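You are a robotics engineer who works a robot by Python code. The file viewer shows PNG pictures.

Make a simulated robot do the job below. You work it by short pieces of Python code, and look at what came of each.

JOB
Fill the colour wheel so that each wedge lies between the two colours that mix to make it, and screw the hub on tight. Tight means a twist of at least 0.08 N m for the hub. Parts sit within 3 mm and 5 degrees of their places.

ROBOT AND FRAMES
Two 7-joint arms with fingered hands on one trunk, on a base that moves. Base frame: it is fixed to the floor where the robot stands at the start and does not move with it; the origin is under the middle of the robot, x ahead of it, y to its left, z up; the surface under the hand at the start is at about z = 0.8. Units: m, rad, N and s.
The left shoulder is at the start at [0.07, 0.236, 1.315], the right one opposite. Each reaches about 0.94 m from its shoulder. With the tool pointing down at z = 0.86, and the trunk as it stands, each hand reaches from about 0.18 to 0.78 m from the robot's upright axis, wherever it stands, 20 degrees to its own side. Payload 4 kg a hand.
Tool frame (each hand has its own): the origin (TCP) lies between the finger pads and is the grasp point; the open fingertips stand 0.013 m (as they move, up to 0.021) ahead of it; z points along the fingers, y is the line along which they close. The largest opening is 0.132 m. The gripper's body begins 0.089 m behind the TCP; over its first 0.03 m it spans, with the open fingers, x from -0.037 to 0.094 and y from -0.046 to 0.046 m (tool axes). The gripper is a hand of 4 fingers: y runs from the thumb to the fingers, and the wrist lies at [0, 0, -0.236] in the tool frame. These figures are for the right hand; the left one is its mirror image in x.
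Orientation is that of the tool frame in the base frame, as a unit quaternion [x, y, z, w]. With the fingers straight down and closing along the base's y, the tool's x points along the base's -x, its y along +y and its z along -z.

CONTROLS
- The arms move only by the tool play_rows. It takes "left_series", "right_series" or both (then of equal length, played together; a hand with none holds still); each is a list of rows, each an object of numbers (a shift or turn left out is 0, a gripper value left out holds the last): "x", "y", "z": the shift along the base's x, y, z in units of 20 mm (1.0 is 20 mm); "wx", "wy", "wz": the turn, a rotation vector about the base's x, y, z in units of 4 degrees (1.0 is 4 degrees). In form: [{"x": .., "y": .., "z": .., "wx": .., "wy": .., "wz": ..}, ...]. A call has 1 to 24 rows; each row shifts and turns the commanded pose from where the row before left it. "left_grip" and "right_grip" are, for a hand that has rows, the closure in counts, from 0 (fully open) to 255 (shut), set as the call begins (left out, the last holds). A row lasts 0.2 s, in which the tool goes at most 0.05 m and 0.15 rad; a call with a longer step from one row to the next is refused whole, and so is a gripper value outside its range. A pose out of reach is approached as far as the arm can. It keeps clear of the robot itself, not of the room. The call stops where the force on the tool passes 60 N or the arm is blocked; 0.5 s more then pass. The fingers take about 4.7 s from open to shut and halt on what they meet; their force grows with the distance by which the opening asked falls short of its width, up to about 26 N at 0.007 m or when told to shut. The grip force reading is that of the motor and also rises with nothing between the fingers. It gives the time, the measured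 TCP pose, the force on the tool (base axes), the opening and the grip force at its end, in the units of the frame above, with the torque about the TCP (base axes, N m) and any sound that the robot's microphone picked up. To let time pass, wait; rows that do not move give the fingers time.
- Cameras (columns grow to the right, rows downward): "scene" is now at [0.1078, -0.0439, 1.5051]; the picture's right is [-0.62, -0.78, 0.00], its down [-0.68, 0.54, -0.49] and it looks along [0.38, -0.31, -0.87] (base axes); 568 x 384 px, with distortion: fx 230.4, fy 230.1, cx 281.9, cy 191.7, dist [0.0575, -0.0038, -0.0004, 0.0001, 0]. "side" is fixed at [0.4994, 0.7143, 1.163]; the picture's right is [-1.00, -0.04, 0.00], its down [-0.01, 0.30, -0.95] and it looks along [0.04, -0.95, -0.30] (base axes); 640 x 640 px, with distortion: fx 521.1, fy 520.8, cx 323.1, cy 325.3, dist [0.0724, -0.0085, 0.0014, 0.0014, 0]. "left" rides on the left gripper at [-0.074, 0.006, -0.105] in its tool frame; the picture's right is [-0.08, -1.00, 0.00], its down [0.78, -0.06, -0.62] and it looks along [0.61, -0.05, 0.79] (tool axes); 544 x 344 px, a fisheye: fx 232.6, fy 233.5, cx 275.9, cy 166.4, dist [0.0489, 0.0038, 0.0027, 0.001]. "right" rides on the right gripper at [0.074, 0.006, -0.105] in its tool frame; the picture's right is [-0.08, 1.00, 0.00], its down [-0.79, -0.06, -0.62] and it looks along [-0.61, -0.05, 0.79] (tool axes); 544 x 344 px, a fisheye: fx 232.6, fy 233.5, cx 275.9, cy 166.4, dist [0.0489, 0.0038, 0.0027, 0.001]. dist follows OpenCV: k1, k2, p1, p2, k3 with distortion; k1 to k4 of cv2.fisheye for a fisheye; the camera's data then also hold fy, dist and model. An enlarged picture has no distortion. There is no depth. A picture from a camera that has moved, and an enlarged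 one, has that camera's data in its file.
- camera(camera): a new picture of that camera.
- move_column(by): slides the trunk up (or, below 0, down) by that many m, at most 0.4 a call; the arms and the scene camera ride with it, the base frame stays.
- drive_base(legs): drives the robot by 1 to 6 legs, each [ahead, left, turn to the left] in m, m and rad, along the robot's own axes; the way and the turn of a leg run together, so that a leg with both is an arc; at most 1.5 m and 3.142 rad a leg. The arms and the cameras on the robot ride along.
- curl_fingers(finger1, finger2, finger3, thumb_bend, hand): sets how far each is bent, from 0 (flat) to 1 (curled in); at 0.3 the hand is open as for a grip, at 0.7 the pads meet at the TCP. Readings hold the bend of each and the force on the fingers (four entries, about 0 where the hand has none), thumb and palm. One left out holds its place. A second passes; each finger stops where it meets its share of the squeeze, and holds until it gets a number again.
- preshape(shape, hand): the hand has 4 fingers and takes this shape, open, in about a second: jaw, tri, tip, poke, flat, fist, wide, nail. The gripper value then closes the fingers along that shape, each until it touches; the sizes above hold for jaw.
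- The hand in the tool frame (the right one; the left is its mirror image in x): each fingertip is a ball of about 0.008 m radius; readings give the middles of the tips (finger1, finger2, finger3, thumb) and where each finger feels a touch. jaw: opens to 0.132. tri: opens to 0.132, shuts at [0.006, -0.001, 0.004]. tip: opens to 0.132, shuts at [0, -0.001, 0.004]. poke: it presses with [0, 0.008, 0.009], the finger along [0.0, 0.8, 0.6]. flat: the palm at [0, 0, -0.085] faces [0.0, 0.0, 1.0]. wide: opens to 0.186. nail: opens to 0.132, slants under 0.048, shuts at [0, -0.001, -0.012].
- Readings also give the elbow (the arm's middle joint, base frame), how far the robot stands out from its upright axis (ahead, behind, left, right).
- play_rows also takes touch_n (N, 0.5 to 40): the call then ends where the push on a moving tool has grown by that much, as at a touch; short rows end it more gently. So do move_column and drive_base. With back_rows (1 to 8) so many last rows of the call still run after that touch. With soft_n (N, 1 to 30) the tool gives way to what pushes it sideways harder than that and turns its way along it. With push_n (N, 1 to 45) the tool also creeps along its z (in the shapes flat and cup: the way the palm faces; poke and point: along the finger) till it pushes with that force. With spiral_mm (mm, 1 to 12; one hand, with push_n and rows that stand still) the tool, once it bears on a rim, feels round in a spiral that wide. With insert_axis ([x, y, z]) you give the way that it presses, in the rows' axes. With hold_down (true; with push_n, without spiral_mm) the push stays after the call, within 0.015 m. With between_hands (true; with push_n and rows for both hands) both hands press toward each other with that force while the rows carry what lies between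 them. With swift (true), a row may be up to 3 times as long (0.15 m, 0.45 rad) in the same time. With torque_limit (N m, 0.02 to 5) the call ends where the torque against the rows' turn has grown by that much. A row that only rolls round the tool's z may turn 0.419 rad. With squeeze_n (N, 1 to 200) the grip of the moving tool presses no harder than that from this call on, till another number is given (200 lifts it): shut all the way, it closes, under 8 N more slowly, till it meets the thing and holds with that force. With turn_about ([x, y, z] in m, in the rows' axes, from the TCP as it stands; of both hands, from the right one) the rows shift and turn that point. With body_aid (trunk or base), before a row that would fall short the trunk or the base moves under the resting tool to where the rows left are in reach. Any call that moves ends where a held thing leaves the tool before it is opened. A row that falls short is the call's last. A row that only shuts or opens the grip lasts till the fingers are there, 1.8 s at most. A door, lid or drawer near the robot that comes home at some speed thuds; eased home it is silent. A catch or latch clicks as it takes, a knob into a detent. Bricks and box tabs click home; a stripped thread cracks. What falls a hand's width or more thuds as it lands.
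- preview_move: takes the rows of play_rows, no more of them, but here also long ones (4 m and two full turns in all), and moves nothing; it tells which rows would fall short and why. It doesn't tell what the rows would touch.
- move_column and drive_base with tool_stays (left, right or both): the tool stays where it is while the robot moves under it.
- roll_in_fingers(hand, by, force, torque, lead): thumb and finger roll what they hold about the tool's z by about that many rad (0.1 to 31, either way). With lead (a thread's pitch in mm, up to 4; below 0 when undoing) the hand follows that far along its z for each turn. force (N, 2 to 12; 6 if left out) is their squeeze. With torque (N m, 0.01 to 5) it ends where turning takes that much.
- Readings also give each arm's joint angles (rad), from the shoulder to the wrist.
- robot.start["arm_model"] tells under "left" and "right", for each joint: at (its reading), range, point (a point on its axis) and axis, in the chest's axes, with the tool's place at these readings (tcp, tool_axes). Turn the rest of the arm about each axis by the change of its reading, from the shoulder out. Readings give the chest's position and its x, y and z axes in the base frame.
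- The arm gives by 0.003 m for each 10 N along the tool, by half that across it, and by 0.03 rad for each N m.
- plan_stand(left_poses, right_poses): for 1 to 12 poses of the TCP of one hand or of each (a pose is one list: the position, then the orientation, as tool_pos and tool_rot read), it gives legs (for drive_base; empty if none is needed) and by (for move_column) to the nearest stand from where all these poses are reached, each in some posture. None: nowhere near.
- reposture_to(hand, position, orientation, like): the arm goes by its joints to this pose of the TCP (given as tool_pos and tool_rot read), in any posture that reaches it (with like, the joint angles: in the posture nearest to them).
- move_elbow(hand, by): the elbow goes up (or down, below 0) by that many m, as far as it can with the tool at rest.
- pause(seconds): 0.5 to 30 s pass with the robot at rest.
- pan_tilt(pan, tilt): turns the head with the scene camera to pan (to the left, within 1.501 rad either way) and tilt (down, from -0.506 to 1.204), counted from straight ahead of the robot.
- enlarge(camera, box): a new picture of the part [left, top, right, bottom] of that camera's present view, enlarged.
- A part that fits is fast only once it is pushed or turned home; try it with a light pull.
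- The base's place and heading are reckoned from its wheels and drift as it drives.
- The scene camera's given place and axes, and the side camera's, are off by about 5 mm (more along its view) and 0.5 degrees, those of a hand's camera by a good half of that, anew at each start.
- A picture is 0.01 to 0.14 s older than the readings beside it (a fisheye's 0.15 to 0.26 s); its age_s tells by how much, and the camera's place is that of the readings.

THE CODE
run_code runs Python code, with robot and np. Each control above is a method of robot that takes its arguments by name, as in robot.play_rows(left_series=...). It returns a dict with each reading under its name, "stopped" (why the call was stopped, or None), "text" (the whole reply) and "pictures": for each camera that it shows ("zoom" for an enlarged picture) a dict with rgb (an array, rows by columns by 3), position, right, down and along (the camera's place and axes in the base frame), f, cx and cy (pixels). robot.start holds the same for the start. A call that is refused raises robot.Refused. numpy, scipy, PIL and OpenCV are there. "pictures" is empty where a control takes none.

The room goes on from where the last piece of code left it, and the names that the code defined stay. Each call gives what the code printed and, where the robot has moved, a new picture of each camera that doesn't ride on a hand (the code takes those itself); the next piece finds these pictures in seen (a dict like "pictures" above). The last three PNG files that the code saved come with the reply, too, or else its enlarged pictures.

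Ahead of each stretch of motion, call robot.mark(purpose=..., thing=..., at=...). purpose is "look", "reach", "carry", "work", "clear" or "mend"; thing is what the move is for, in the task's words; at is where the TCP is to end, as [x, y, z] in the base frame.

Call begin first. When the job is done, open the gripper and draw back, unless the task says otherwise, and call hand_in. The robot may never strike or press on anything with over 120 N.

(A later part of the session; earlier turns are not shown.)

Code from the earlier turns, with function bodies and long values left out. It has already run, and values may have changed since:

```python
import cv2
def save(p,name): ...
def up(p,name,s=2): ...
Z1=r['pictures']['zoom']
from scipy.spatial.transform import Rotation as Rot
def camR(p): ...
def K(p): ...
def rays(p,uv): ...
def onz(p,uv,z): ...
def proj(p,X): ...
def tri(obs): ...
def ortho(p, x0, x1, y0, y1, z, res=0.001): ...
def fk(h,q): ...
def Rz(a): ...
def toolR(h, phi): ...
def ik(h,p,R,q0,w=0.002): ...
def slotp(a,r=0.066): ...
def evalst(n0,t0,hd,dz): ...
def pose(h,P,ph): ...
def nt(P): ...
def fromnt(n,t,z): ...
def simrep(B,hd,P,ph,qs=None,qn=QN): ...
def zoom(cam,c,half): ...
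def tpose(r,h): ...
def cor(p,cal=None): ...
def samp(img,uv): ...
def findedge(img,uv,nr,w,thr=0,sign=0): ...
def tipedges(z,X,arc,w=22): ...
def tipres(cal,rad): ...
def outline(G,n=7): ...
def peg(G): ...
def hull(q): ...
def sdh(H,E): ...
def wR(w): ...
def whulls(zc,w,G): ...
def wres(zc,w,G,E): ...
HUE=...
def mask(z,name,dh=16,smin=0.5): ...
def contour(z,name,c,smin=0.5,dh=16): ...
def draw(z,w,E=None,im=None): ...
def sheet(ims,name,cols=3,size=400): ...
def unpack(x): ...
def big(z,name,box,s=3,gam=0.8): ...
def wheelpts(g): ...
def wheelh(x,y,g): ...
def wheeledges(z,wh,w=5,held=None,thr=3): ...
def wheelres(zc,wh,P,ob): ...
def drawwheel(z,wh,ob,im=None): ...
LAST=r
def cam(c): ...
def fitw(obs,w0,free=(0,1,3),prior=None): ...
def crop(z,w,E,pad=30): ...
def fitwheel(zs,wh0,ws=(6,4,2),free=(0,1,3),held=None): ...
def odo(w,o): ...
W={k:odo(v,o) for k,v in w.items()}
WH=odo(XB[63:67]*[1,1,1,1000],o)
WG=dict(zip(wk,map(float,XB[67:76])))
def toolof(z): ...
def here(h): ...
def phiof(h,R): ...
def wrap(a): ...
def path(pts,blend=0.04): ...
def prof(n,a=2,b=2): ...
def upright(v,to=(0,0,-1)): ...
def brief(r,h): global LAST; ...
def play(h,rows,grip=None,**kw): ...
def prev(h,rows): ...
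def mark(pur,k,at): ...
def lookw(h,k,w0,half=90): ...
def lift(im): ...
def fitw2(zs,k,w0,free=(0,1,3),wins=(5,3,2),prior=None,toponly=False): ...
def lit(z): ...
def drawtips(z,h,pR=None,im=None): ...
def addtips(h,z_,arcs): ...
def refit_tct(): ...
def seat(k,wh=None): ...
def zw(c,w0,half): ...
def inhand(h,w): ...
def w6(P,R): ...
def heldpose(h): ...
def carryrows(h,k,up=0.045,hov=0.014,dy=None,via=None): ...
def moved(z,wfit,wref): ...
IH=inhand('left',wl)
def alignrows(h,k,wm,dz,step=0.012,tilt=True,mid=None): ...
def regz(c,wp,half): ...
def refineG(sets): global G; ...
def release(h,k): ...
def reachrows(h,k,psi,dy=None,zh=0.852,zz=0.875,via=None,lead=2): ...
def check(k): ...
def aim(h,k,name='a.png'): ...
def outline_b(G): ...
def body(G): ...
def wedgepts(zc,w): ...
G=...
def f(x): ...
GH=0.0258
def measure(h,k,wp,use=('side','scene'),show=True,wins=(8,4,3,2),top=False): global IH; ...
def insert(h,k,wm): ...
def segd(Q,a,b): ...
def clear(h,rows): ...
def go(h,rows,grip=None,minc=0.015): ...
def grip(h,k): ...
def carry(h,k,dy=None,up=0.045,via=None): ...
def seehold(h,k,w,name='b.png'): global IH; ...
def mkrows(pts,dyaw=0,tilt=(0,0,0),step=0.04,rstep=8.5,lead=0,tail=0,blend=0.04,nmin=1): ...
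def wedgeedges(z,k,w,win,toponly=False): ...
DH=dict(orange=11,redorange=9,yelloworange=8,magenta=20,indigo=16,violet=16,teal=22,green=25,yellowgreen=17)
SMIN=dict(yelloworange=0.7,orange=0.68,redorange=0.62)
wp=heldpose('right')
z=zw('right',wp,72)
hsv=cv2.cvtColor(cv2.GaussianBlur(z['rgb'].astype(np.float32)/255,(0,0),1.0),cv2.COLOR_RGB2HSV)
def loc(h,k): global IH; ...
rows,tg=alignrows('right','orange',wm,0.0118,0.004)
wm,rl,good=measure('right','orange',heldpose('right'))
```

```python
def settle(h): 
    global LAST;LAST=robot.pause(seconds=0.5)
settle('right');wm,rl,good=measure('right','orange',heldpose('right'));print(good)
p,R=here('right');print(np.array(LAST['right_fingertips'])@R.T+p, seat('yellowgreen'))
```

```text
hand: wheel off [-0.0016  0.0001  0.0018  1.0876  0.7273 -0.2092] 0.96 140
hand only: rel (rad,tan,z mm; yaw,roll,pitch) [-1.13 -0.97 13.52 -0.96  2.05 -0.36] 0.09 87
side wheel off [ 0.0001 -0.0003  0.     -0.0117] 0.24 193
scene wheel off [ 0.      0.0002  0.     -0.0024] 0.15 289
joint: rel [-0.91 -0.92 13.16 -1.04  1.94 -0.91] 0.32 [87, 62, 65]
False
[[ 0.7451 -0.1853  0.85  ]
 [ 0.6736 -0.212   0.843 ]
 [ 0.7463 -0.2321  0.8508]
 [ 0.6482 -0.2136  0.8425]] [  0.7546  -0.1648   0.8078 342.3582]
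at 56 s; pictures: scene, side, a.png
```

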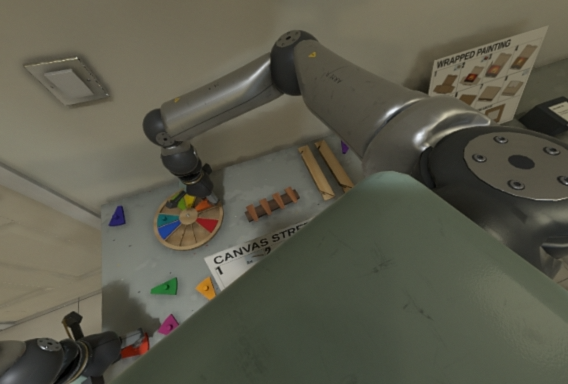

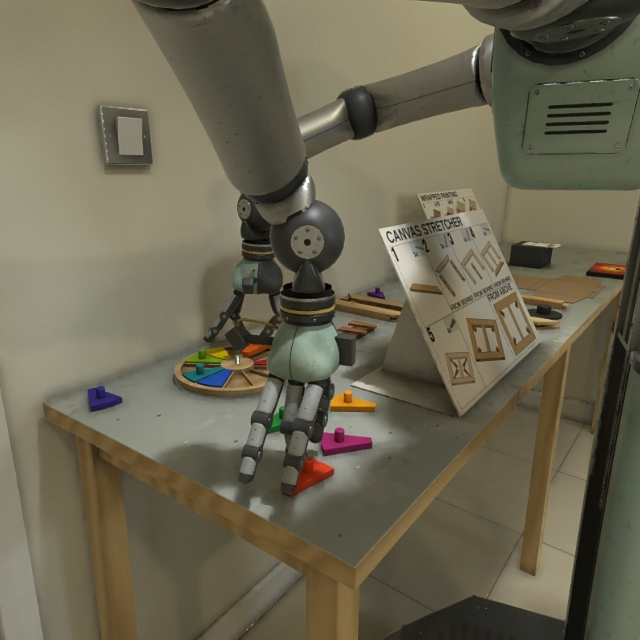

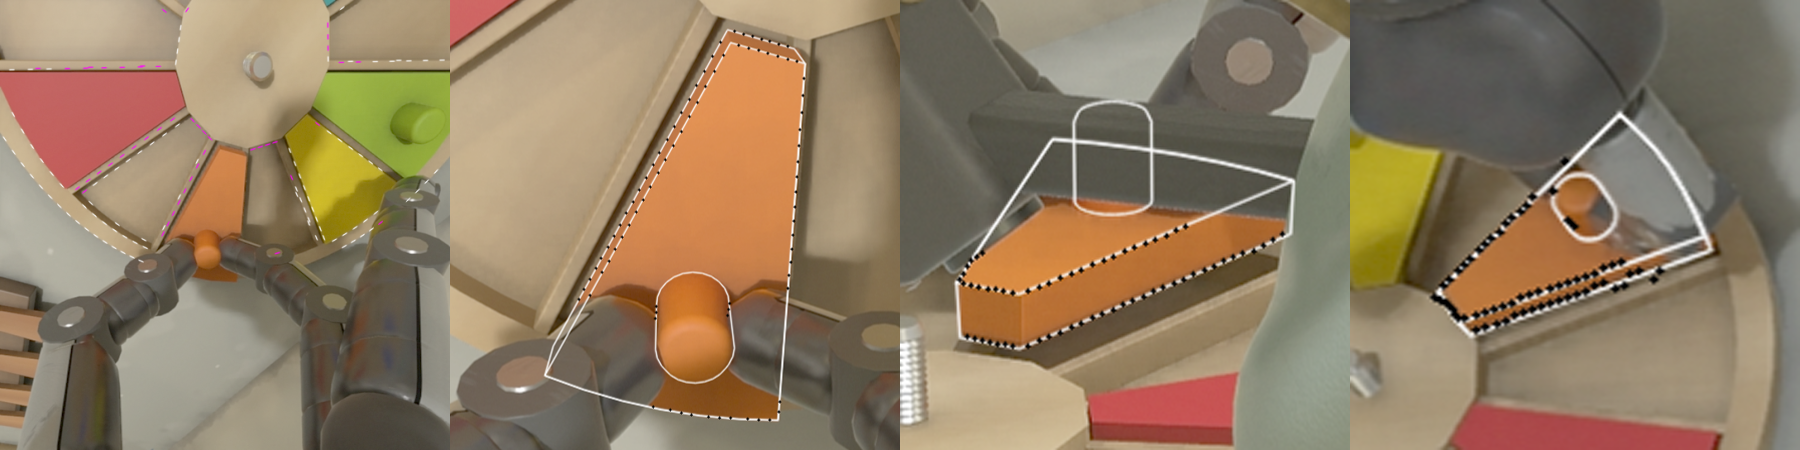

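```python
def wheelscore(z,wh,held):
    ob=wheeledges(z,wh,2,held);return int((abs(wheelres(cor(z),wh,wheelpts(WG)[0],ob))<0.7).sum()) if len(ob[0]) else 0
def findwheel(z,held):
    best=None
    for o in [(0,0,0)]+[(x,y,zz) for x in(-.0017,.0017) for y in(-.0017,.0017) for zz in(-.001,.001)]+[(.0035,0,0),(-.0035,0,0),(0,.0035,0),(0,-.0035,0)]:
        try: wh,wo,e=fitwheel([z],WH+np.r_[o,0],(5,3),(0,1,2),held=held)
        except Exception: continue
        sc=wheelscore(z,wh,held)
        if best is None or sc>best[0]: best=(sc,wh)
    return fitwheel([z],best[1],(3,2),(0,1,2,3),held=held)
def measure(h,k,wp,use=('side','scene'),show=True,wins=(12,6,4,3,2),top=False):
    global IH
    zh=zw(h,wp,72);fc=cam(h);zwide=zoom(h,proj(cor(fc),(WH[:3]+2*wp[:3])/3)[0],140)
    pr=np.array([.001,.001,.0003,1,.5,.5])
    w1,ob,e1=fitw2([zh],k,wp,range(6),wins,prior=pr,toponly=top)
    wh,wo,e=findwheel(zwide,w1)
    wh,wo,e=fitwheel([zwide,zh],np.r_[wh,0,0],(3,2),range(6),held=w1)
    print('hand: wheel off',wh-np.r_[WH,0,0],round(e,2),len(wo[0][0]));good=e<0.5 and e1<0.6
    s=seat(k);rel=lambda w:np.r_[Rz(s[3]).T@(w[:3]-s[:3])*1000,wrap(w[3]-s[3]),w[4:]].round(2)
    M=wR(WH)@wR(wh).T;w2=w6(M@(w1[:3]-wh[:3])+WH[:3],M@wR(w1));print('hand only: rel (rad,tan,z mm; yaw,roll,pitch)',rel(w2),e1,len(ob[0][0]))
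    zs=[moved(zh,wh,WH)];ims=[drawwheel(lit(zwide),wh,wo[0])]
    for c in use:
        z=zoom(c,proj(cor(cam(c)),(WH[:3]+wp[:3])/2)[0],54 if c=='side' else 47)
        try:
            v,o_,e=fitwheel([z],WH,(4,3,2),(0,1,3),held=w2);print(c,'wheel off',v-WH,round(e,2),len(o_[0][0]))
            if len(o_[0][0])>60 and e<0.7: zs.append(moved(z,v,WH))
        except Exception as ex: print(c,'no fit')
    w3,ob,e=fitw2(zs,k,w2,range(6),(4,3,2),prior=pr*3,toponly=top);print('joint: rel',rel(w3),e,[len(o[0]) for o in ob])
    if show: sheet(ims+[crop(lit(z),w3,o[1],60) for z,o in zip(zs,ob)],'a.png',4,450)
    good=bool(good and e<0.6 and np.abs(rel(w3)-rel(w2)).max()<1.2)
    if good: IH=inhand(h,w6(M.T@(w3[:3]-WH[:3])+wh[:3],M.T@wR(w3)))
    return w3,rel(w3),good
wm,rl,good=measure('right','orange',heldpose('right'));print(good)
```

```text
hand: wheel off [-0.0013  0.0012  0.0017  0.1313 -0.2028  0.061 ] 0.25 154
hand only: rel (rad,tan,z mm; yaw,roll,pitch) [ 0.07  0.27 12.39 -0.01  2.06  0.59] 0.08 87
side wheel off [ 0.0001 -0.0003  0.     -0.0124] 0.25 193
scene wheel off [ 0.      0.0002  0.     -0.0024] 0.15 291
joint: rel [ 0.27  0.29 12.11 -0.12  1.79 -0.18] 0.25 [87, 62, 63]
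True
at 56 s; pictures: a.png
```

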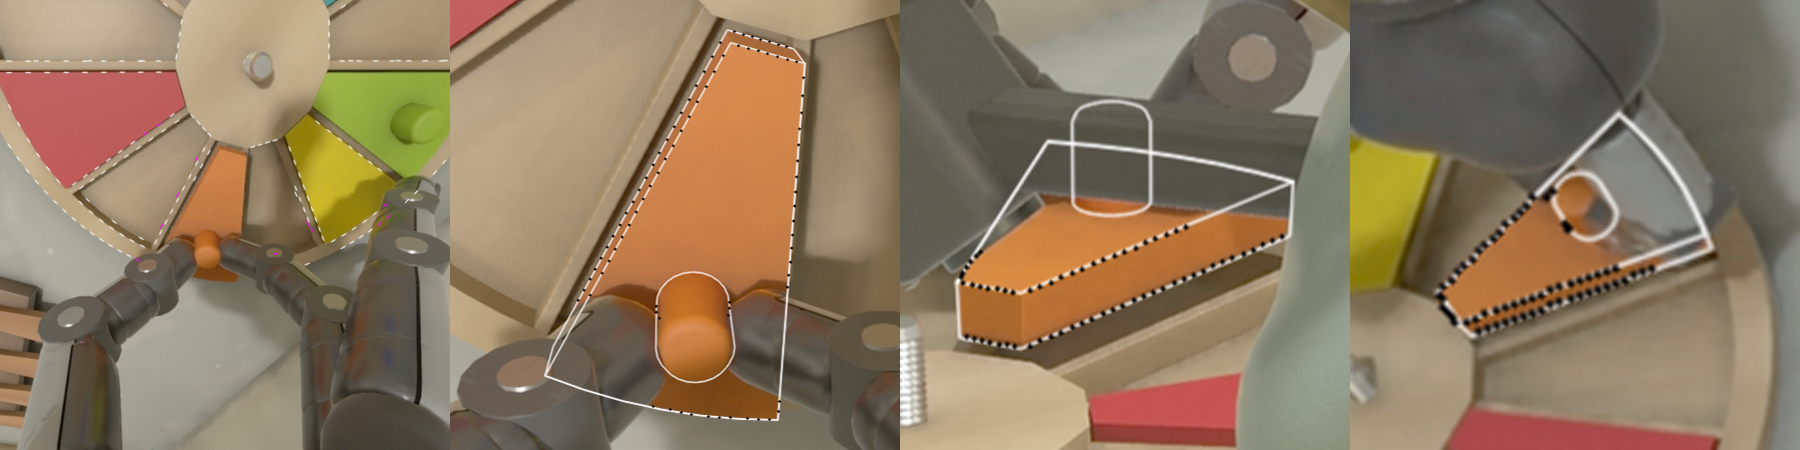

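```python
def insert(h,k,wm):
    p,R=here(h);s=seat(k);d=wrap(s[3]-wm[3]);off=R@IH[0];M=Rz(d)
    D=s[:3]+[0,0,-0.0004]-wm[:3]+off-M@off-0.003*wR(wm)[:,2]*[1,1,0]
    fz=np.array([0.08,0.14,0.22,0.24,0.2,0.12]);fl=np.array([0.9,0.1,0,0,0,0])
    rows=[dict(x=float(D[0]*b/0.02),y=float(D[1]*b/0.02),z=float(D[2]*a/0.02),wz=float(d/4*b)) for a,b in zip(fz,fl)]
    mark('carry',k,p+D);r=play(h,rows+[{}],touch_n=4)
    return measure(h,k,heldpose(h),top=True)
def seated(rl): return abs(rl[2])<1.3 and np.abs(rl[:2]).max()<1.5 and abs(rl[3])<1.5 and np.abs(rl[4:]).max()<2.5
wm,rl,good=insert('right','orange',wm);print(good,seated(rl))
if seated(rl):
    release('right','orange')
    W['violet'][:2]+=[0.003,0.002]
    rows,tg,d=reachrows('right','violet',280,dy=153,zz=0.885,via=[fromnt(0.68,-0.05,0.885)]);mark('reach','violet',tg);go('right',rows[:-1],205);settle('right')
    ims=check('orange');w,i2,zt=aim('right','violet');sheet(ims+i2,'b.png',4,450);up(cam('right'),'c.png')
```

```text
t 58.2 stopped stopped in row 7 (right hand): the force on the tool changed by as much as was asked; the commanded pose now lies on the row's line, as far along as the tool got | right pos [0.6639, -0.2119, 0.8337] F [-1.1, -0.3, 0.6] T [0.0, 0.0, 0.01] w 0.0072 ff [0.0, 7.0, 0.0, 0.0, 7.7, 0.1]
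   q [1.379, 0.309, -1.827, 1.497, -1.213, -0.222, 2.402] elbow [ 0.627 -0.073  1.242] chest z 1.3165 tips [0.0001, 0.0117, 0.0048] [0.0012, -0.0123, 0.0033]
    ['right_touch: [-, [0.0008, 0.0063, 0.0049], -, [0.0013, -0.0066, 0.0044]]', "right joints allow a turn about the tool's z of: [0.698, -5.76]", "stopped in row 7 (right hand): the force on the tool changed by as much as was asked; the commanded pose now lies on the row's line, as far along as the tool got"]
hand: wheel off [-0.0004  0.0011  0.0007  0.1846  0.0156  0.0745] 0.27 138
hand only: rel (rad,tan,z mm; yaw,roll,pitch) [-1.2   0.45  1.48  0.3   1.6   1.39] 0.17 57
side wheel off [ 0.0001 -0.0003  0.      0.0079] 0.22 172
scene wheel off [0.     0.0002 0.     0.0176] 0.13 275
joint: rel [-0.49  0.38  0.45  0.16  0.64  0.01] 0.26 [58, 64, 44]
False True
t 59.7 stopped None | right pos [0.6642, -0.212, 0.8336] F [0.2, -0.2, -0.7] T [0.02, -0.05, 0.0] w 0.0226 ff [0.0, 0.0, 0.0, 0.1, 0.1, 0.0]
   q [1.379, 0.311, -1.827, 1.497, -1.213, -0.222, 2.402] elbow [ 0.627 -0.073  1.242] chest z 1.3165 tips [0.0005, 0.0189, 0.0047] [-0.0004, -0.0211, 0.0033]
    ['left_mean force: [-0.06, 0.02, -0.11]', 'right_mean force: [-0.1, 0.03, 0.4]', "right joints allow a turn about the tool's z of: [0.698, -5.76]"]
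clearance wall, sign, other hand [0.0222 0.1529 0.231 ]
21 every row is in reach
t 65.0 stopped None | right pos [0.4062, -0.6996, 0.8504] F [-0.1, -0.1, -0.7] T [0.02, 0.01, 0.01] w 0.0254 ff [0.0, 0.0, 0.1, 0.0, 0.0, 0.1]
   q [1.604, 1.354, -2.129, 1.391, -1.049, 0.096, -1.381] elbow [ 0.48  -0.388  1.302] chest z 1.3162 tips [0.0001, 0.0205, 0.0048] [0.0003, -0.0218, 0.0034]
    ["right joints allow a turn about the tool's z of: [4.363, -1.571]"]
side wheel off [ 0.0001 -0.0003  0.      0.011 ] 0.19
scene wheel off [ 0.0001  0.0002  0.     -0.0121] 0.15
orange seated rel [ 0.24  0.75 -0.09  0.44  0.05  0.39] 0.17 [75, 79]
violet seen-known [ 0.0017  0.0015  0.     -0.2562] 0.77 45 free z [ 0.002   0.002  -0.0013  0.1964] 0.06
tool [ 0.4102 -0.6979  0.8507] reading-tool [-0.003  -0.0009  0.0003] tilt [-0.0723  0.2639  0.    ] psi 279.8368414181984
at 66 s; pictures: scene, side, a.png, b.png, c.png
```

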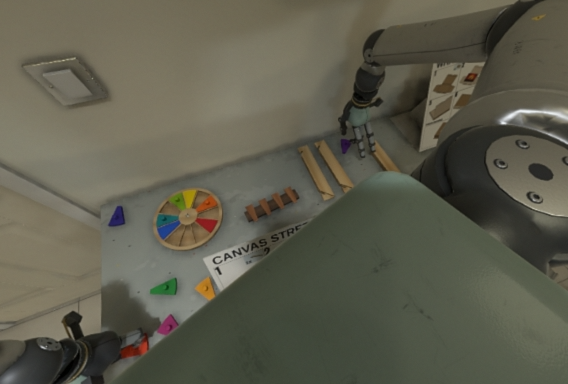

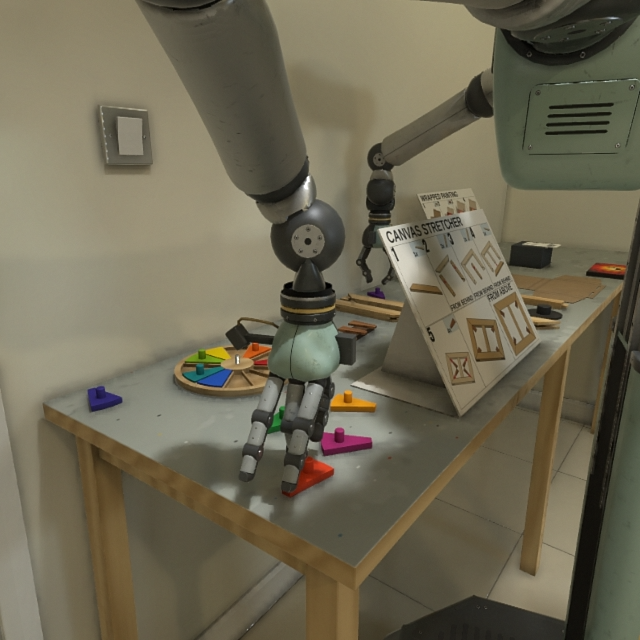

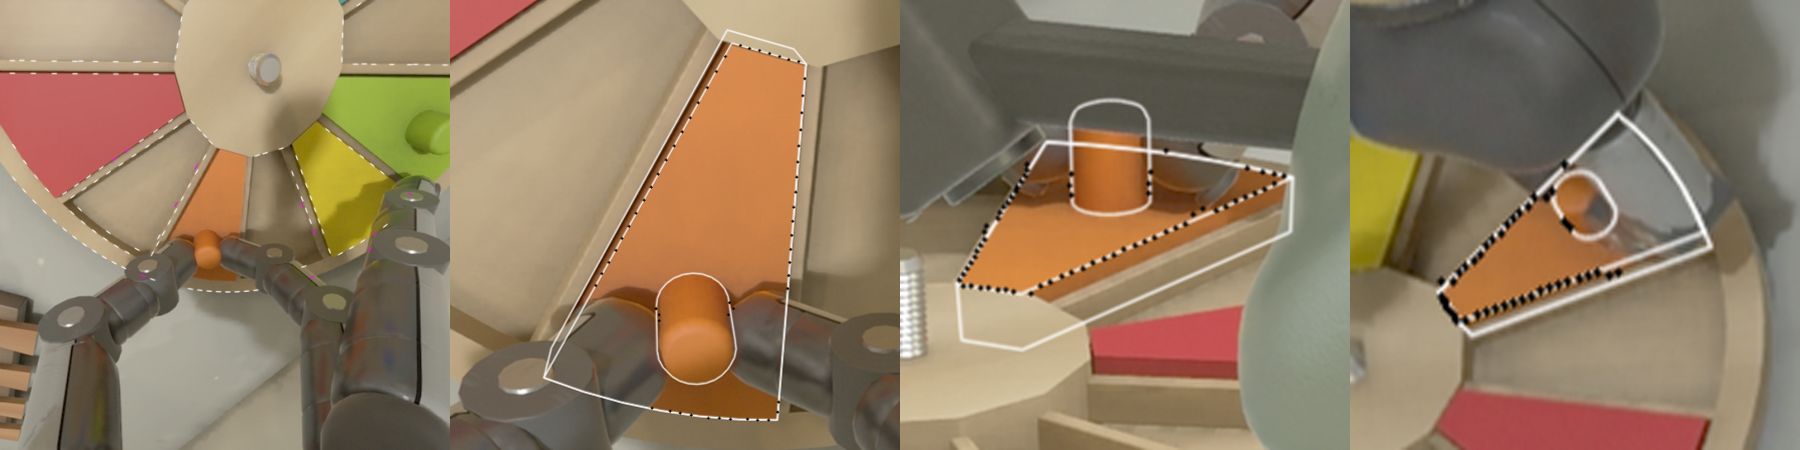

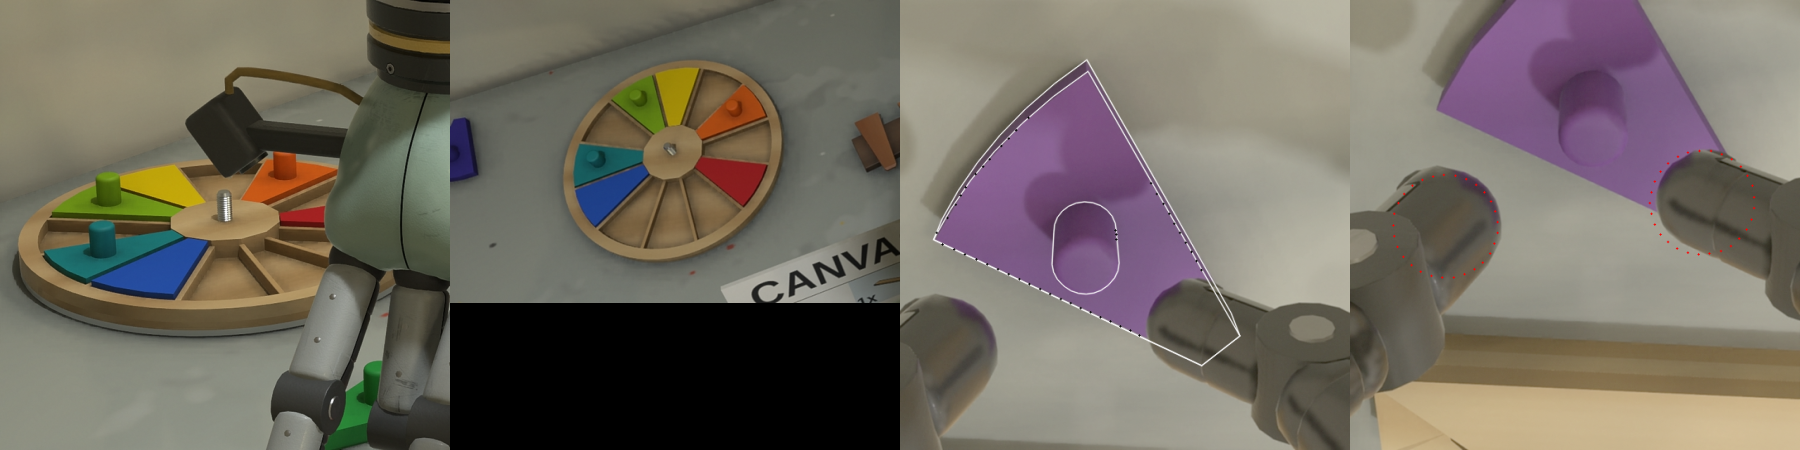

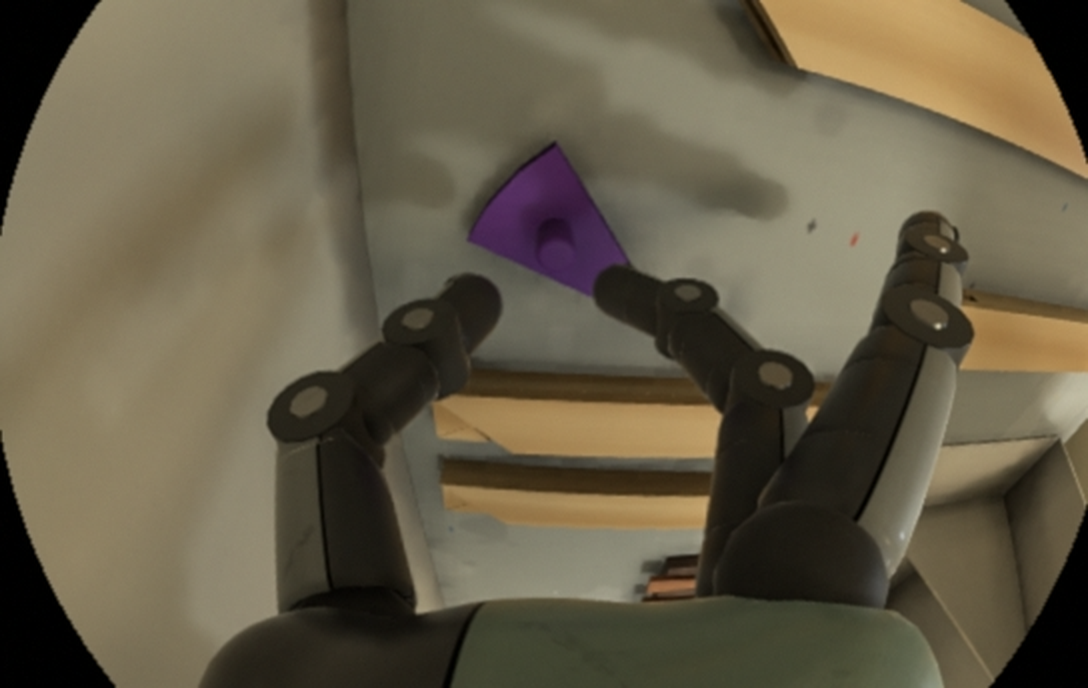

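```python
HUE['violet']=283;DH['violet']=24;W['violet'][:2]+=0.002
def carry(h,k,dy=None,up=0.045,via=None):
    rows,tg,d=carryrows(h,k,up=up,dy=dy,via=via);print('turn',d);mark('carry',k,tg-[0,0,.014]);go(h,rows);settle(h);return measure(h,k,heldpose(h))
w=grip('right','violet');seehold('right','violet',w)
wm,rl,good=carry('right','violet',-155,up=0.055);print(good)
p,R=here('right');print(np.array(LAST['right_fingertips'])@R.T+p, seat('teal'))
```

```text
violet seen-known [ 0.0002  0.002  -0.0037  0.1254] 0.09 55
Traceback (most recent call last):
  File "code43", line 5, in <module>
    w=grip('right','violet');seehold('right','violet',w)
  File "code36", line 5, in grip
    print(k,'seen-known',w-W[k],e,len(ob[0][0]));assert e<0.6 and len(ob[0][0])>70 and np.abs(w-W[k])[:3].max()<0.007 and abs(w[2]-ZT)<0.003
                                                        ^^^^^^^^^^^^^^^^^^^^^^^^^^^^^^^^^^^^^^^^^^^^^^^^^^^^^^^^^^^^^^^^^^^^^^^^^^^^^^^^^^^^
AssertionError
at 66 s; pictures: 392_zoom.png, 394_zoom.png
```

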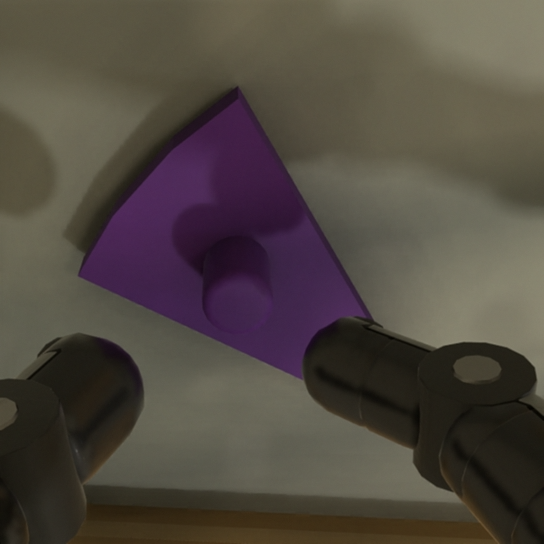

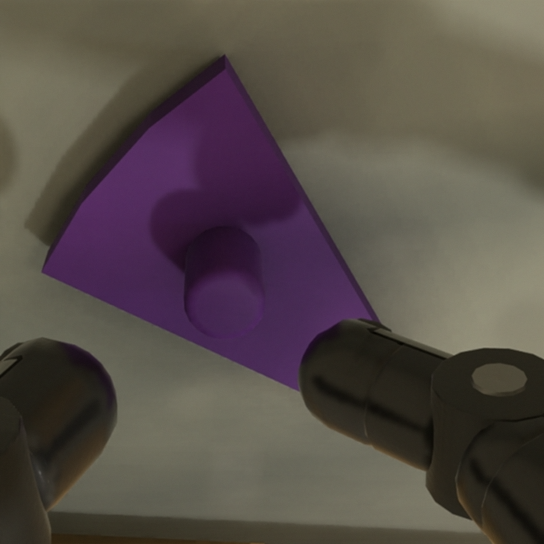

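```python
z=zw('right',W['violet'],62);hsv=cv2.cvtColor(cv2.GaussianBlur(z['rgb'].astype(np.float32)/255,(0,0),1.0),cv2.COLOR_RGB2HSV)
print([hsv[v,u].round(2) for u,v in((185,100),(240,130),(150,280),(290,180))])
HUE['violet']=292;DH['violet']=38
w,ob,e=fitw2([z],'violet',W['violet'],(0,1,3),(12,6,3));print(w-W['violet'],e,len(ob[0][0]))
w4,ob4,e=fitw2([z],'violet',w,(0,1,2,3),(4,3,2));print(w4-W['violet'],e,len(ob4[0][0]))
sheet([draw(lit(z),w,ob[0][1]),draw(lit(z),w4,ob4[0][1])],'a.png',2,700)
```

```text
[array([307.55,   0.41,   0.14], dtype=float32), array([292.43,   0.55,   0.3 ], dtype=float32), array([284.54,   0.52,   0.31], dtype=float32), array([293.77,   0.55,   0.25], dtype=float32)]
[-0.0006  0.001   0.     -2.0282] 1.03 40
[ 0.0002  0.002  -0.0036  0.114 ] 0.14 62
at 66 s; pictures: a.png
```

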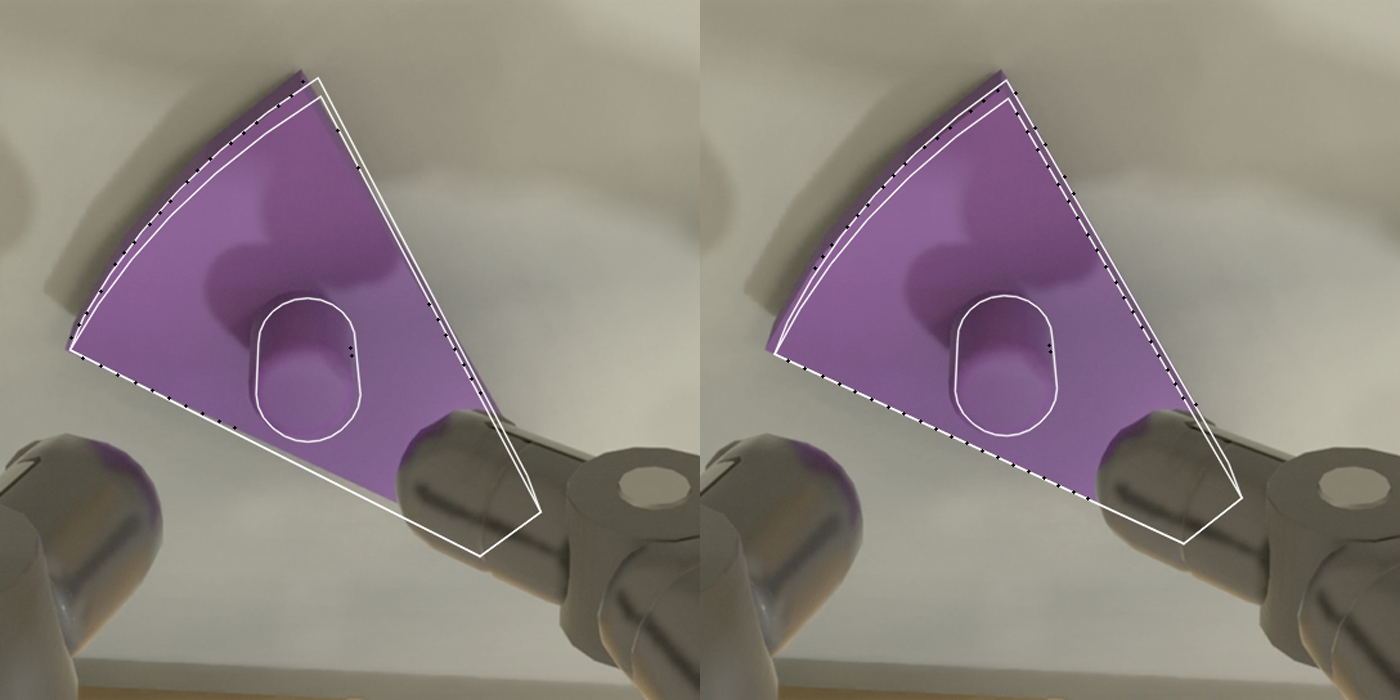

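```python
SMIN.update(violet=0.22,indigo=0.22,magenta=0.3,teal=0.33,green=0.35);HUE['indigo']=255;DH['indigo']=22;HUE['magenta']=327
w=grip('right','violet');seehold('right','violet',w)
wm,rl,good=carry('right','violet',-155,up=0.055);print(good)
p,R=here('right');print(np.array(LAST['right_fingertips'])@R.T+p, seat('teal'))
```

```text
violet seen-known [-0.0014 -0.001   0.0019  0.0898] 0.13 71
descend [ -5.257   -1.7031 -22.3273]
t 66.3 stopped None | right pos [0.4016, -0.7017, 0.8276] F [-0.5, -0.3, 0.1] T [-0.05, -0.01, 0.02] w 0.0234 ff [0.0, 0.0, 0.0, 0.1, 0.0, 0.0]
   q [1.541, 1.333, -2.14, 1.358, -0.979, 0.112, -1.379] elbow [ 0.485 -0.382  1.297] chest z 1.3162 tips [0.0, 0.019, 0.0057] [0.0001, -0.0207, 0.0031]
    ["right joints allow a turn about the tool's z of: [4.363, -1.745]"]
t 67.8 stopped None | right pos [0.4015, -0.7016, 0.8279] F [1.1, -0.6, -0.5] T [-0.01, 0.01, -0.01] w 0.0096 ff [0.1, 5.7, 0.1, 0.1, 5.9, 0.0]
   q [1.541, 1.333, -2.14, 1.36, -0.979, 0.112, -1.379] elbow [ 0.485 -0.382  1.297] chest z 1.3162 tips [-0.0001, 0.0105, 0.0055] [-0.0003, -0.014, 0.0025]
    ['left_mean force: [-0.11, -0.13, -0.11]', 'right_mean force: [-0.06, 0.09, 0.13]', 'right_touch: [-, [-0.0015, 0.0048, 0.0053], -, [-0.0018, -0.0075, 0.0032]]', "right joints allow a turn about the tool's z of: [4.363, -1.745]"]
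held: moved [ 0.0009  0.0017 -0.0023 -0.6357 -1.3126 -0.426 ] 0.14 76 in hand [-0.0019 -0.0005  0.0275]
turn -154.17200034716802
clearance wall, sign, other hand [0.0226 0.0973 0.1048]
23 every row is in reach
t 73.5 stopped None | right pos [0.6346, -0.0874, 0.8501] F [1.0, 0.2, -0.4] T [0.0, 0.02, -0.02] w 0.0093 ff [0.0, 6.0, 0.0, 0.1, 6.0, 0.0]
   q [1.428, 0.042, -1.871, 1.492, -1.251, -0.124, 2.7] elbow [0.608 0.016 1.257] chest z 1.3153 tips [-0.0001, 0.0105, 0.0055] [-0.0003, -0.014, 0.0025]
    ['right_touch: [-, [-0.0011, 0.006, 0.0059], -, [-0.0012, -0.007, 0.0028]]', "right joints allow a turn about the tool's z of: [0.349, -6.109]"]
hand: wheel off [-0.0011  0.0013  0.0015 -0.0579  0.2782 -0.0348] 0.27 173
hand only: rel (rad,tan,z mm; yaw,roll,pitch) [ 1.02  4.77 14.77  0.1  -0.09 -1.51] 0.21 82
side wheel off [ 0.0001 -0.0003  0.     -0.0202] 0.34 103
scene wheel off [ 0.0002  0.0002  0.     -0.2716] 0.16 208
joint: rel [ 0.93  4.97 14.38 -0.01  0.29 -1.37] 0.43 [83, 69, 73]
True
[[ 0.7109 -0.0639  0.8493]
 [ 0.6429 -0.0885  0.8464]
 [ 0.7122 -0.1096  0.8485]
 [ 0.6185 -0.0893  0.8494]] [ 0.7391 -0.0941  0.8078 42.3582]
at 74 s; pictures: scene, side, b.png, a.png
```

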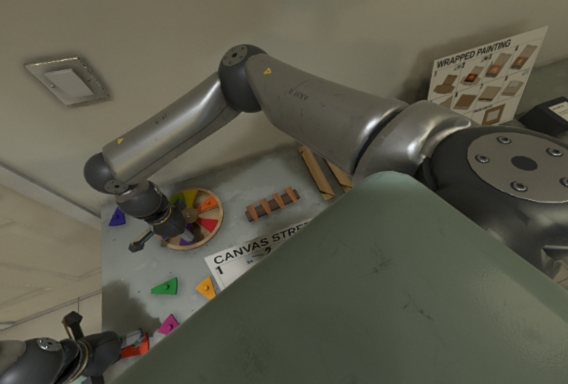

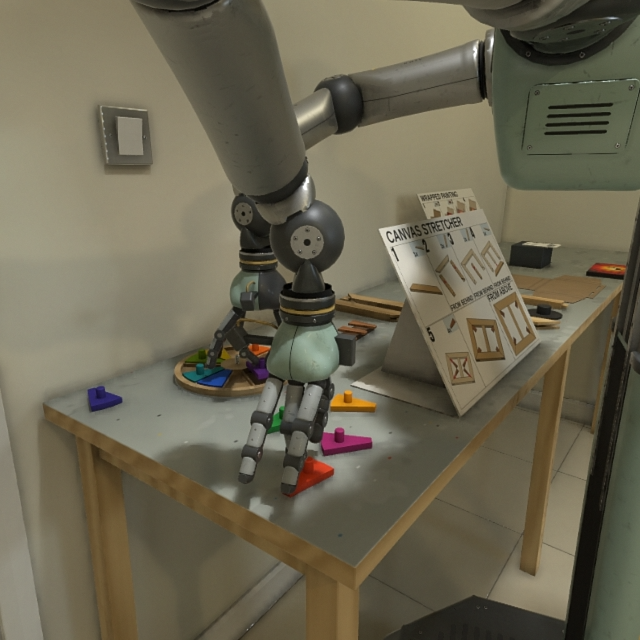

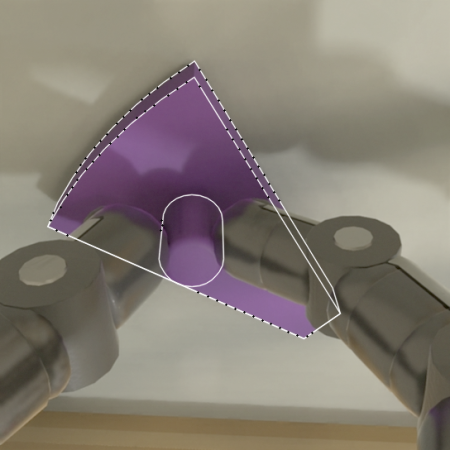

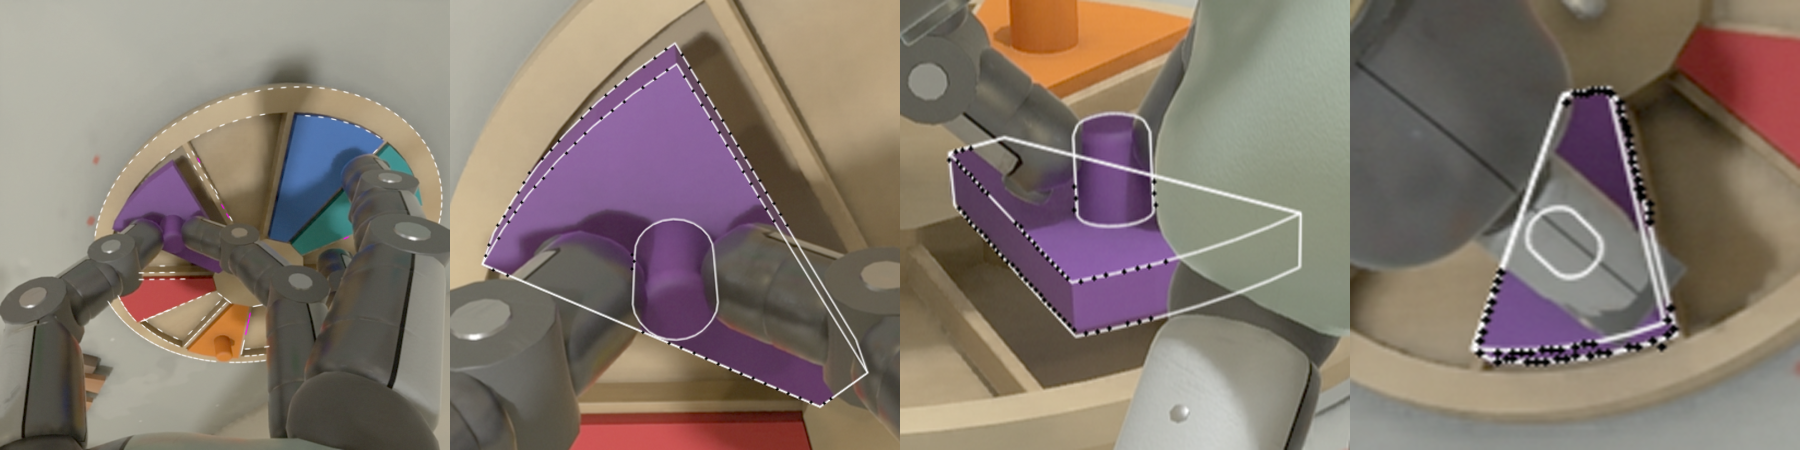

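```python
print(LAST['right_fingertips'],LAST['left_fingertips'])
def place(h,k,wm,rl,good):
    assert good
    if np.hypot(*rl[:2])>2.0 or abs(rl[3])>2 or np.hypot(*rl[4:])>3:
        rows,tg=alignrows(h,k,wm,0.012,0.003,tilt=bool(np.hypot(*rl[4:])>3));play(h,rows);settle(h)
        wm,rl,good=measure(h,k,heldpose(h));assert good and np.hypot(*rl[:2])<2 and abs(rl[3])<2
    wm,rl,good=insert(h,k,wm);print('SEATED',seated(rl));return wm,rl,good
wm,rl,good=place('right','violet',wm,rl,good)
```

```text
[[0.0226, 0.0791, 0.0025], [-0.0001, 0.0105, 0.0055], [-0.0231, 0.0792, 0.0033], [-0.0003, -0.014, 0.0025]] [[-0.0229, 0.1018, -0.0111], [-0.0003, 0.0215, 0.0046], [0.0222, 0.1017, -0.0122], [-0.0004, -0.023, 0.004]]
t 74.7 stopped None | right pos [0.6389, -0.0862, 0.8478] F [-0.1, 0.2, -0.2] T [0.02, -0.03, -0.01] w 0.0093 ff [0.0, 5.9, 0.0, 0.0, 6.0, 0.0]
   q [1.424, 0.031, -1.874, 1.466, -1.248, -0.117, 2.686] elbow [0.606 0.02  1.252] chest z 1.3153 tips [-0.0001, 0.0105, 0.0055] [-0.0003, -0.014, 0.0025]
    ['right_touch: [-, [-0.0011, 0.0052, 0.0045], -, [-0.0009, -0.0071, 0.003]]', "right joints allow a turn about the tool's z of: [0.349, -6.109]"]
hand: wheel off [-0.0023  0.0009  0.0004 -0.0509  0.2875 -0.0965] 0.27 181
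hand only: rel (rad,tan,z mm; yaw,roll,pitch) [-0.31  0.61 12.2   0.04  0.11 -1.48] 0.27 84
side wheel off [ 0.0002 -0.0004  0.     -0.027 ] 0.2 95
scene wheel off [ 0.0002  0.0001  0.     -0.2479] 0.15 214
joint: rel [-0.34  0.73 12.05 -0.03  0.36 -1.46] 0.36 [84, 77, 82]
t 76.8 stopped None | right pos [0.6378, -0.0846, 0.8354] F [-0.4, 1.1, 1.1] T [0.0, -0.01, -0.02] w 0.0092 ff [0.1, 6.6, 0.1, 0.1, 7.3, 0.1]
   q [1.401, 0.021, -1.887, 1.44, -1.23, -0.131, 2.67] elbow [0.604 0.026 1.248] chest z 1.3154 tips [-0.0001, 0.0105, 0.0055] [-0.0003, -0.014, 0.0025]
    ['right_touch: [-, [-0.0008, 0.0047, 0.0058], -, [-0.0009, -0.0077, 0.0029]]', "right joints allow a turn about the tool's z of: [0.349, -6.109]"]
hand: wheel off [-0.0018  0.0024  0.0008  0.0542  0.2495 -0.0389] 0.22 148
hand only: rel (rad,tan,z mm; yaw,roll,pitch) [ 0.65 -0.51  0.74  0.16  0.42 -0.57] 0.14 49
side wheel off [-0.     -0.0003  0.      0.0499] 0.35 99
scene wheel off [ 0.0001  0.0001  0.     -0.2822] 0.15 206
joint: rel [ 0.43 -0.12  0.1   0.12  1.3  -0.4 ] 0.22 [51, 43, 43]
SEATED True
at 77 s; pictures: scene, side, a.png
```

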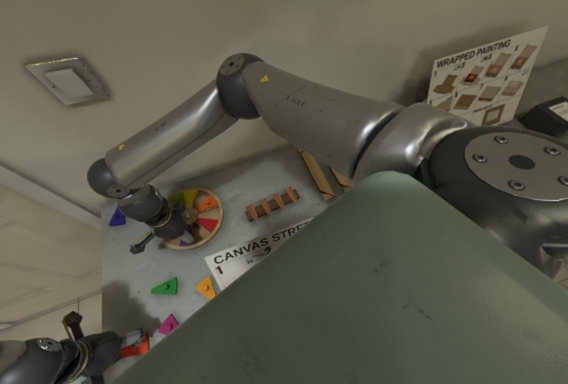

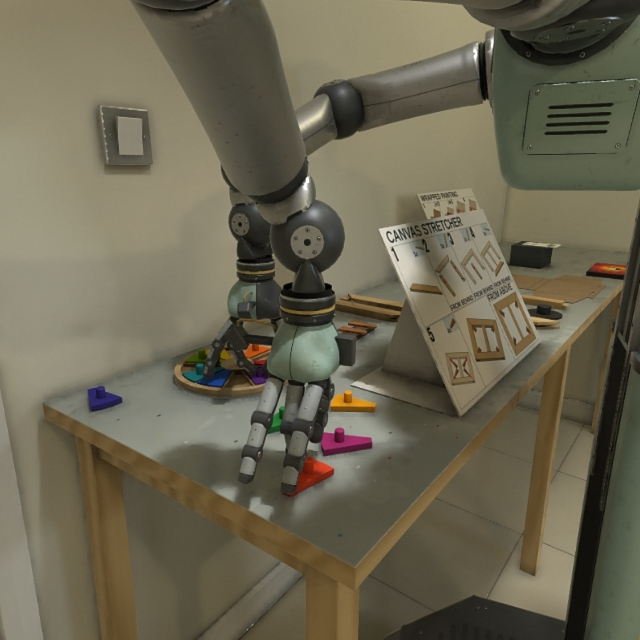

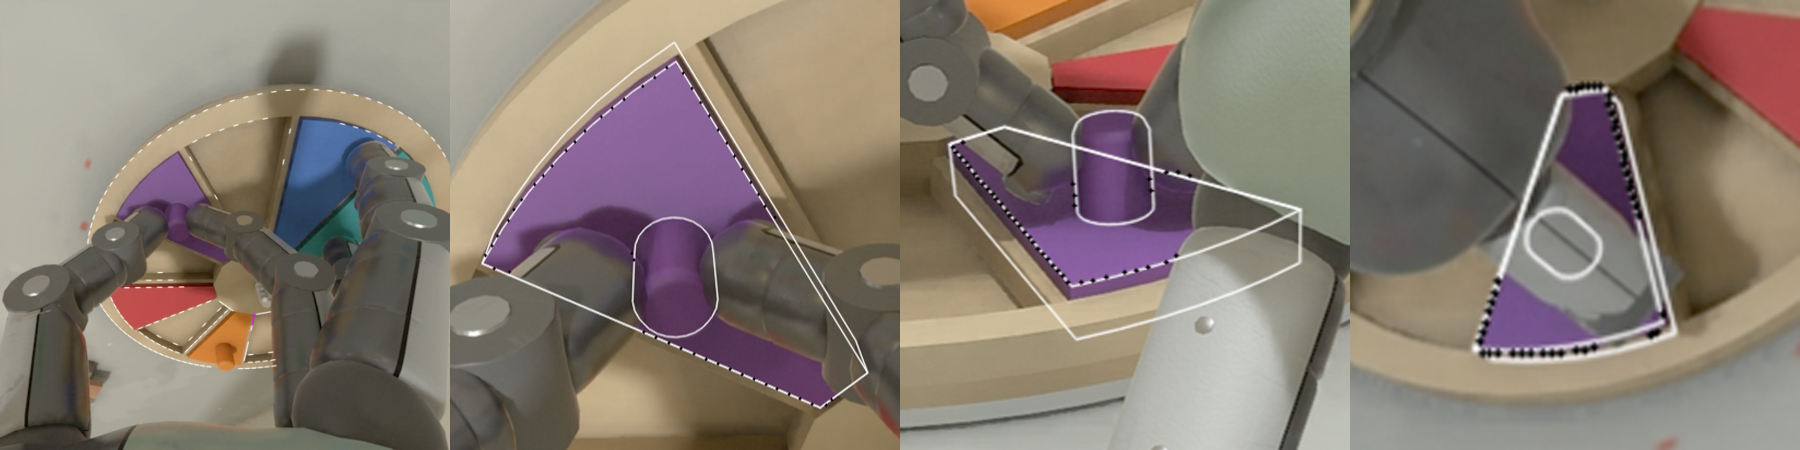

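```python
sc=cor(cam('scene'));sd=cor(cam('side'))
print('sign2 top-left',nt(tri([(sc,(433,59)),(sd,(417,194))])[0]),'bottom-left',nt(onz(sc,(420,152),0.8)))
Z1['cam']='side';z1=cor(Z1)
print('disc right edge',onz(z1,(410,304),0.806),'near edge',onz(z1,(320,325),0.806),'knob base L,R',onz(z1,[(256,291),(342,293)],0.806))
HUB=onz(z1,(299,292),0.806);print(HUB,nt(HUB))
d=rays(z1,[(303,248),(256,291),(342,293),(410,304)]);o=z1['position'];u=(HUB-o)*[1,1,0];print(o+d*((u@u)/(d@u))[:,None])
print('bar1 tip',nt(onz(z1,[(398,344),(265,349)],0.819)),'bar2',nt(onz(z1,[(403,235),(420,220),(170,180)],0.819)))
p,R=here('right');tg=np.r_[HUB[:2],0.90]
rows=mkrows([p,np.r_[p[:2],0.89],fromnt(0.63,0.1,0.90),fromnt(0.62,-0.36,0.90),tg],150,step=0.048,lead=2,blend=0.1);print(len(rows));clear('right',rows)
print(robot.preview_move(right_series=[{k:a[k]+b[k] for k in a} for a,b in zip(rows[::2],(rows+[{k:0 for k in rows[0]}])[1::2])])['text'])
up(zoom('scene',(410,130),60),'a.png',1)
```

```text
sign2 top-left [ 0.7449 -0.5872  1.0664] bottom-left [ 0.5941 -0.5954  0.8   ]
disc right edge [-0.0277 -0.5289  0.806 ] near edge [ 0.019  -0.4973  0.806 ] knob base L,R [[ 0.0275 -0.5441  0.806 ]
 [-0.0064 -0.5432  0.806 ]]
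[ 0.0105 -0.5437  0.806 ] [ 0.3143 -0.4437  0.806 ]
[[ 0.0113 -0.5439  0.8242]
 [ 0.0254 -0.5495  0.8045]
 [-0.0042 -0.5379  0.8075]
 [-0.0276 -0.5286  0.8061]]
bar1 tip [[ 0.2557 -0.3464  0.819 ]
 [ 0.2931 -0.3099  0.819 ]] bar2 [[ 0.2921 -0.5107  0.819 ]
 [ 0.2924 -0.5408  0.819 ]
 [ 0.397  -0.5459  0.819 ]]
23
clearance wall, sign, other hand [0.1054 0.1038 0.1062]
every row is in reach
right fingertips at the last pose, as now bent (base frame): [[-0.068, -0.527, 0.895], [0.003, -0.54, 0.893], [-0.046, -0.487, 0.895], [0.025, -0.552, 0.895]]
at 77 s; pictures: scene, side, a.png
```

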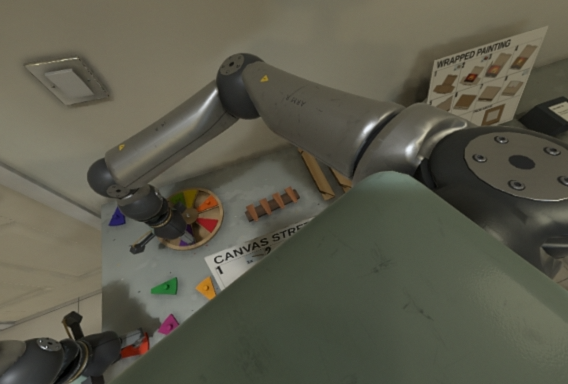

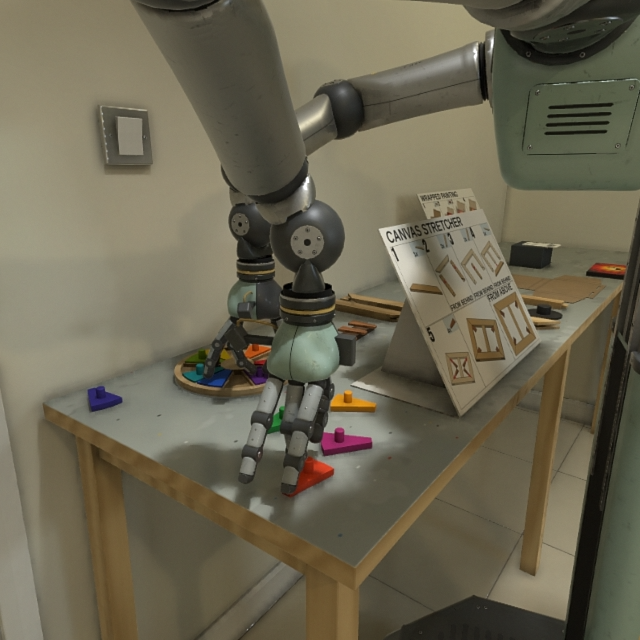

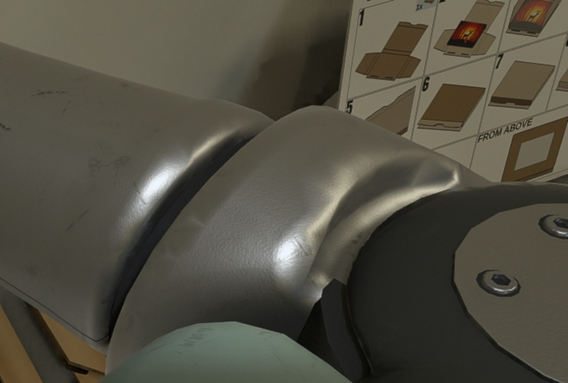

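```python
release('right','violet')
p,R=here('right');tg=np.r_[HUB[:2],0.90];tl=upright(R[:,2]);print(tl)
rows=mkrows([p,np.r_[p[:2],0.89],fromnt(0.63,0.1,0.90),fromnt(0.62,-0.36,0.90),tg],150,tl,step=0.046,lead=2,blend=0.1)
mark('reach','hub',tg);go('right',rows,150)
ims=check('violet');sheet(ims,'a.png',2,600);up(cam('right'),'b.png')
```

```text
t 78.5 stopped None | right pos [0.6382, -0.0849, 0.8349] F [0.3, -0.2, 0.1] T [0.01, 0.0, 0.0] w 0.0222 ff [0.0, 0.0, 0.0, 0.0, 0.0, 0.0]
   q [1.401, 0.021, -1.887, 1.44, -1.23, -0.131, 2.67] elbow [0.604 0.021 1.251] chest z 1.3153 tips [-0.0002, 0.0192, 0.0051] [0.0002, -0.0204, 0.0044]
    ['left_mean force: [0.01, -0.11, 0.09]', 'right_mean force: [-0.04, 0.12, 0.52]', "right joints allow a turn about the tool's z of: [0.349, -6.109]"]
[ 0.0242 -0.0192  0.    ]
clearance wall, sign, other hand [0.106  0.1031 0.1062]
24 every row is in reach
t 84.4 stopped None | right pos [0.0131, -0.5455, 0.8984] F [0.9, 0.1, 0.6] T [0.0, -0.04, -0.02] w 0.0535 ff [0.1, 0.0, 0.0, 0.0, 0.1, 0.0]
   q [1.166, 2.499, -2.016, 2.124, -0.822, -0.047, -1.84] elbow [ 0.122 -0.393  1.408] chest z 1.317 tips [0.0002, 0.0343, 0.005] [-0.0003, -0.0359, 0.0035]
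    ["right joints allow a turn about the tool's z of: [4.887, -1.222]"]
side wheel off [ 0.0001 -0.0003  0.      0.0162] 0.18
scene wheel off [ 0.0002  0.0002  0.     -0.0205] 0.14
violet seated rel [-1.27 -0.08 -0.3   0.27 -0.38  0.45] 0.26 [58, 83]
at 84 s; pictures: scene, side, a.png, b.png
```

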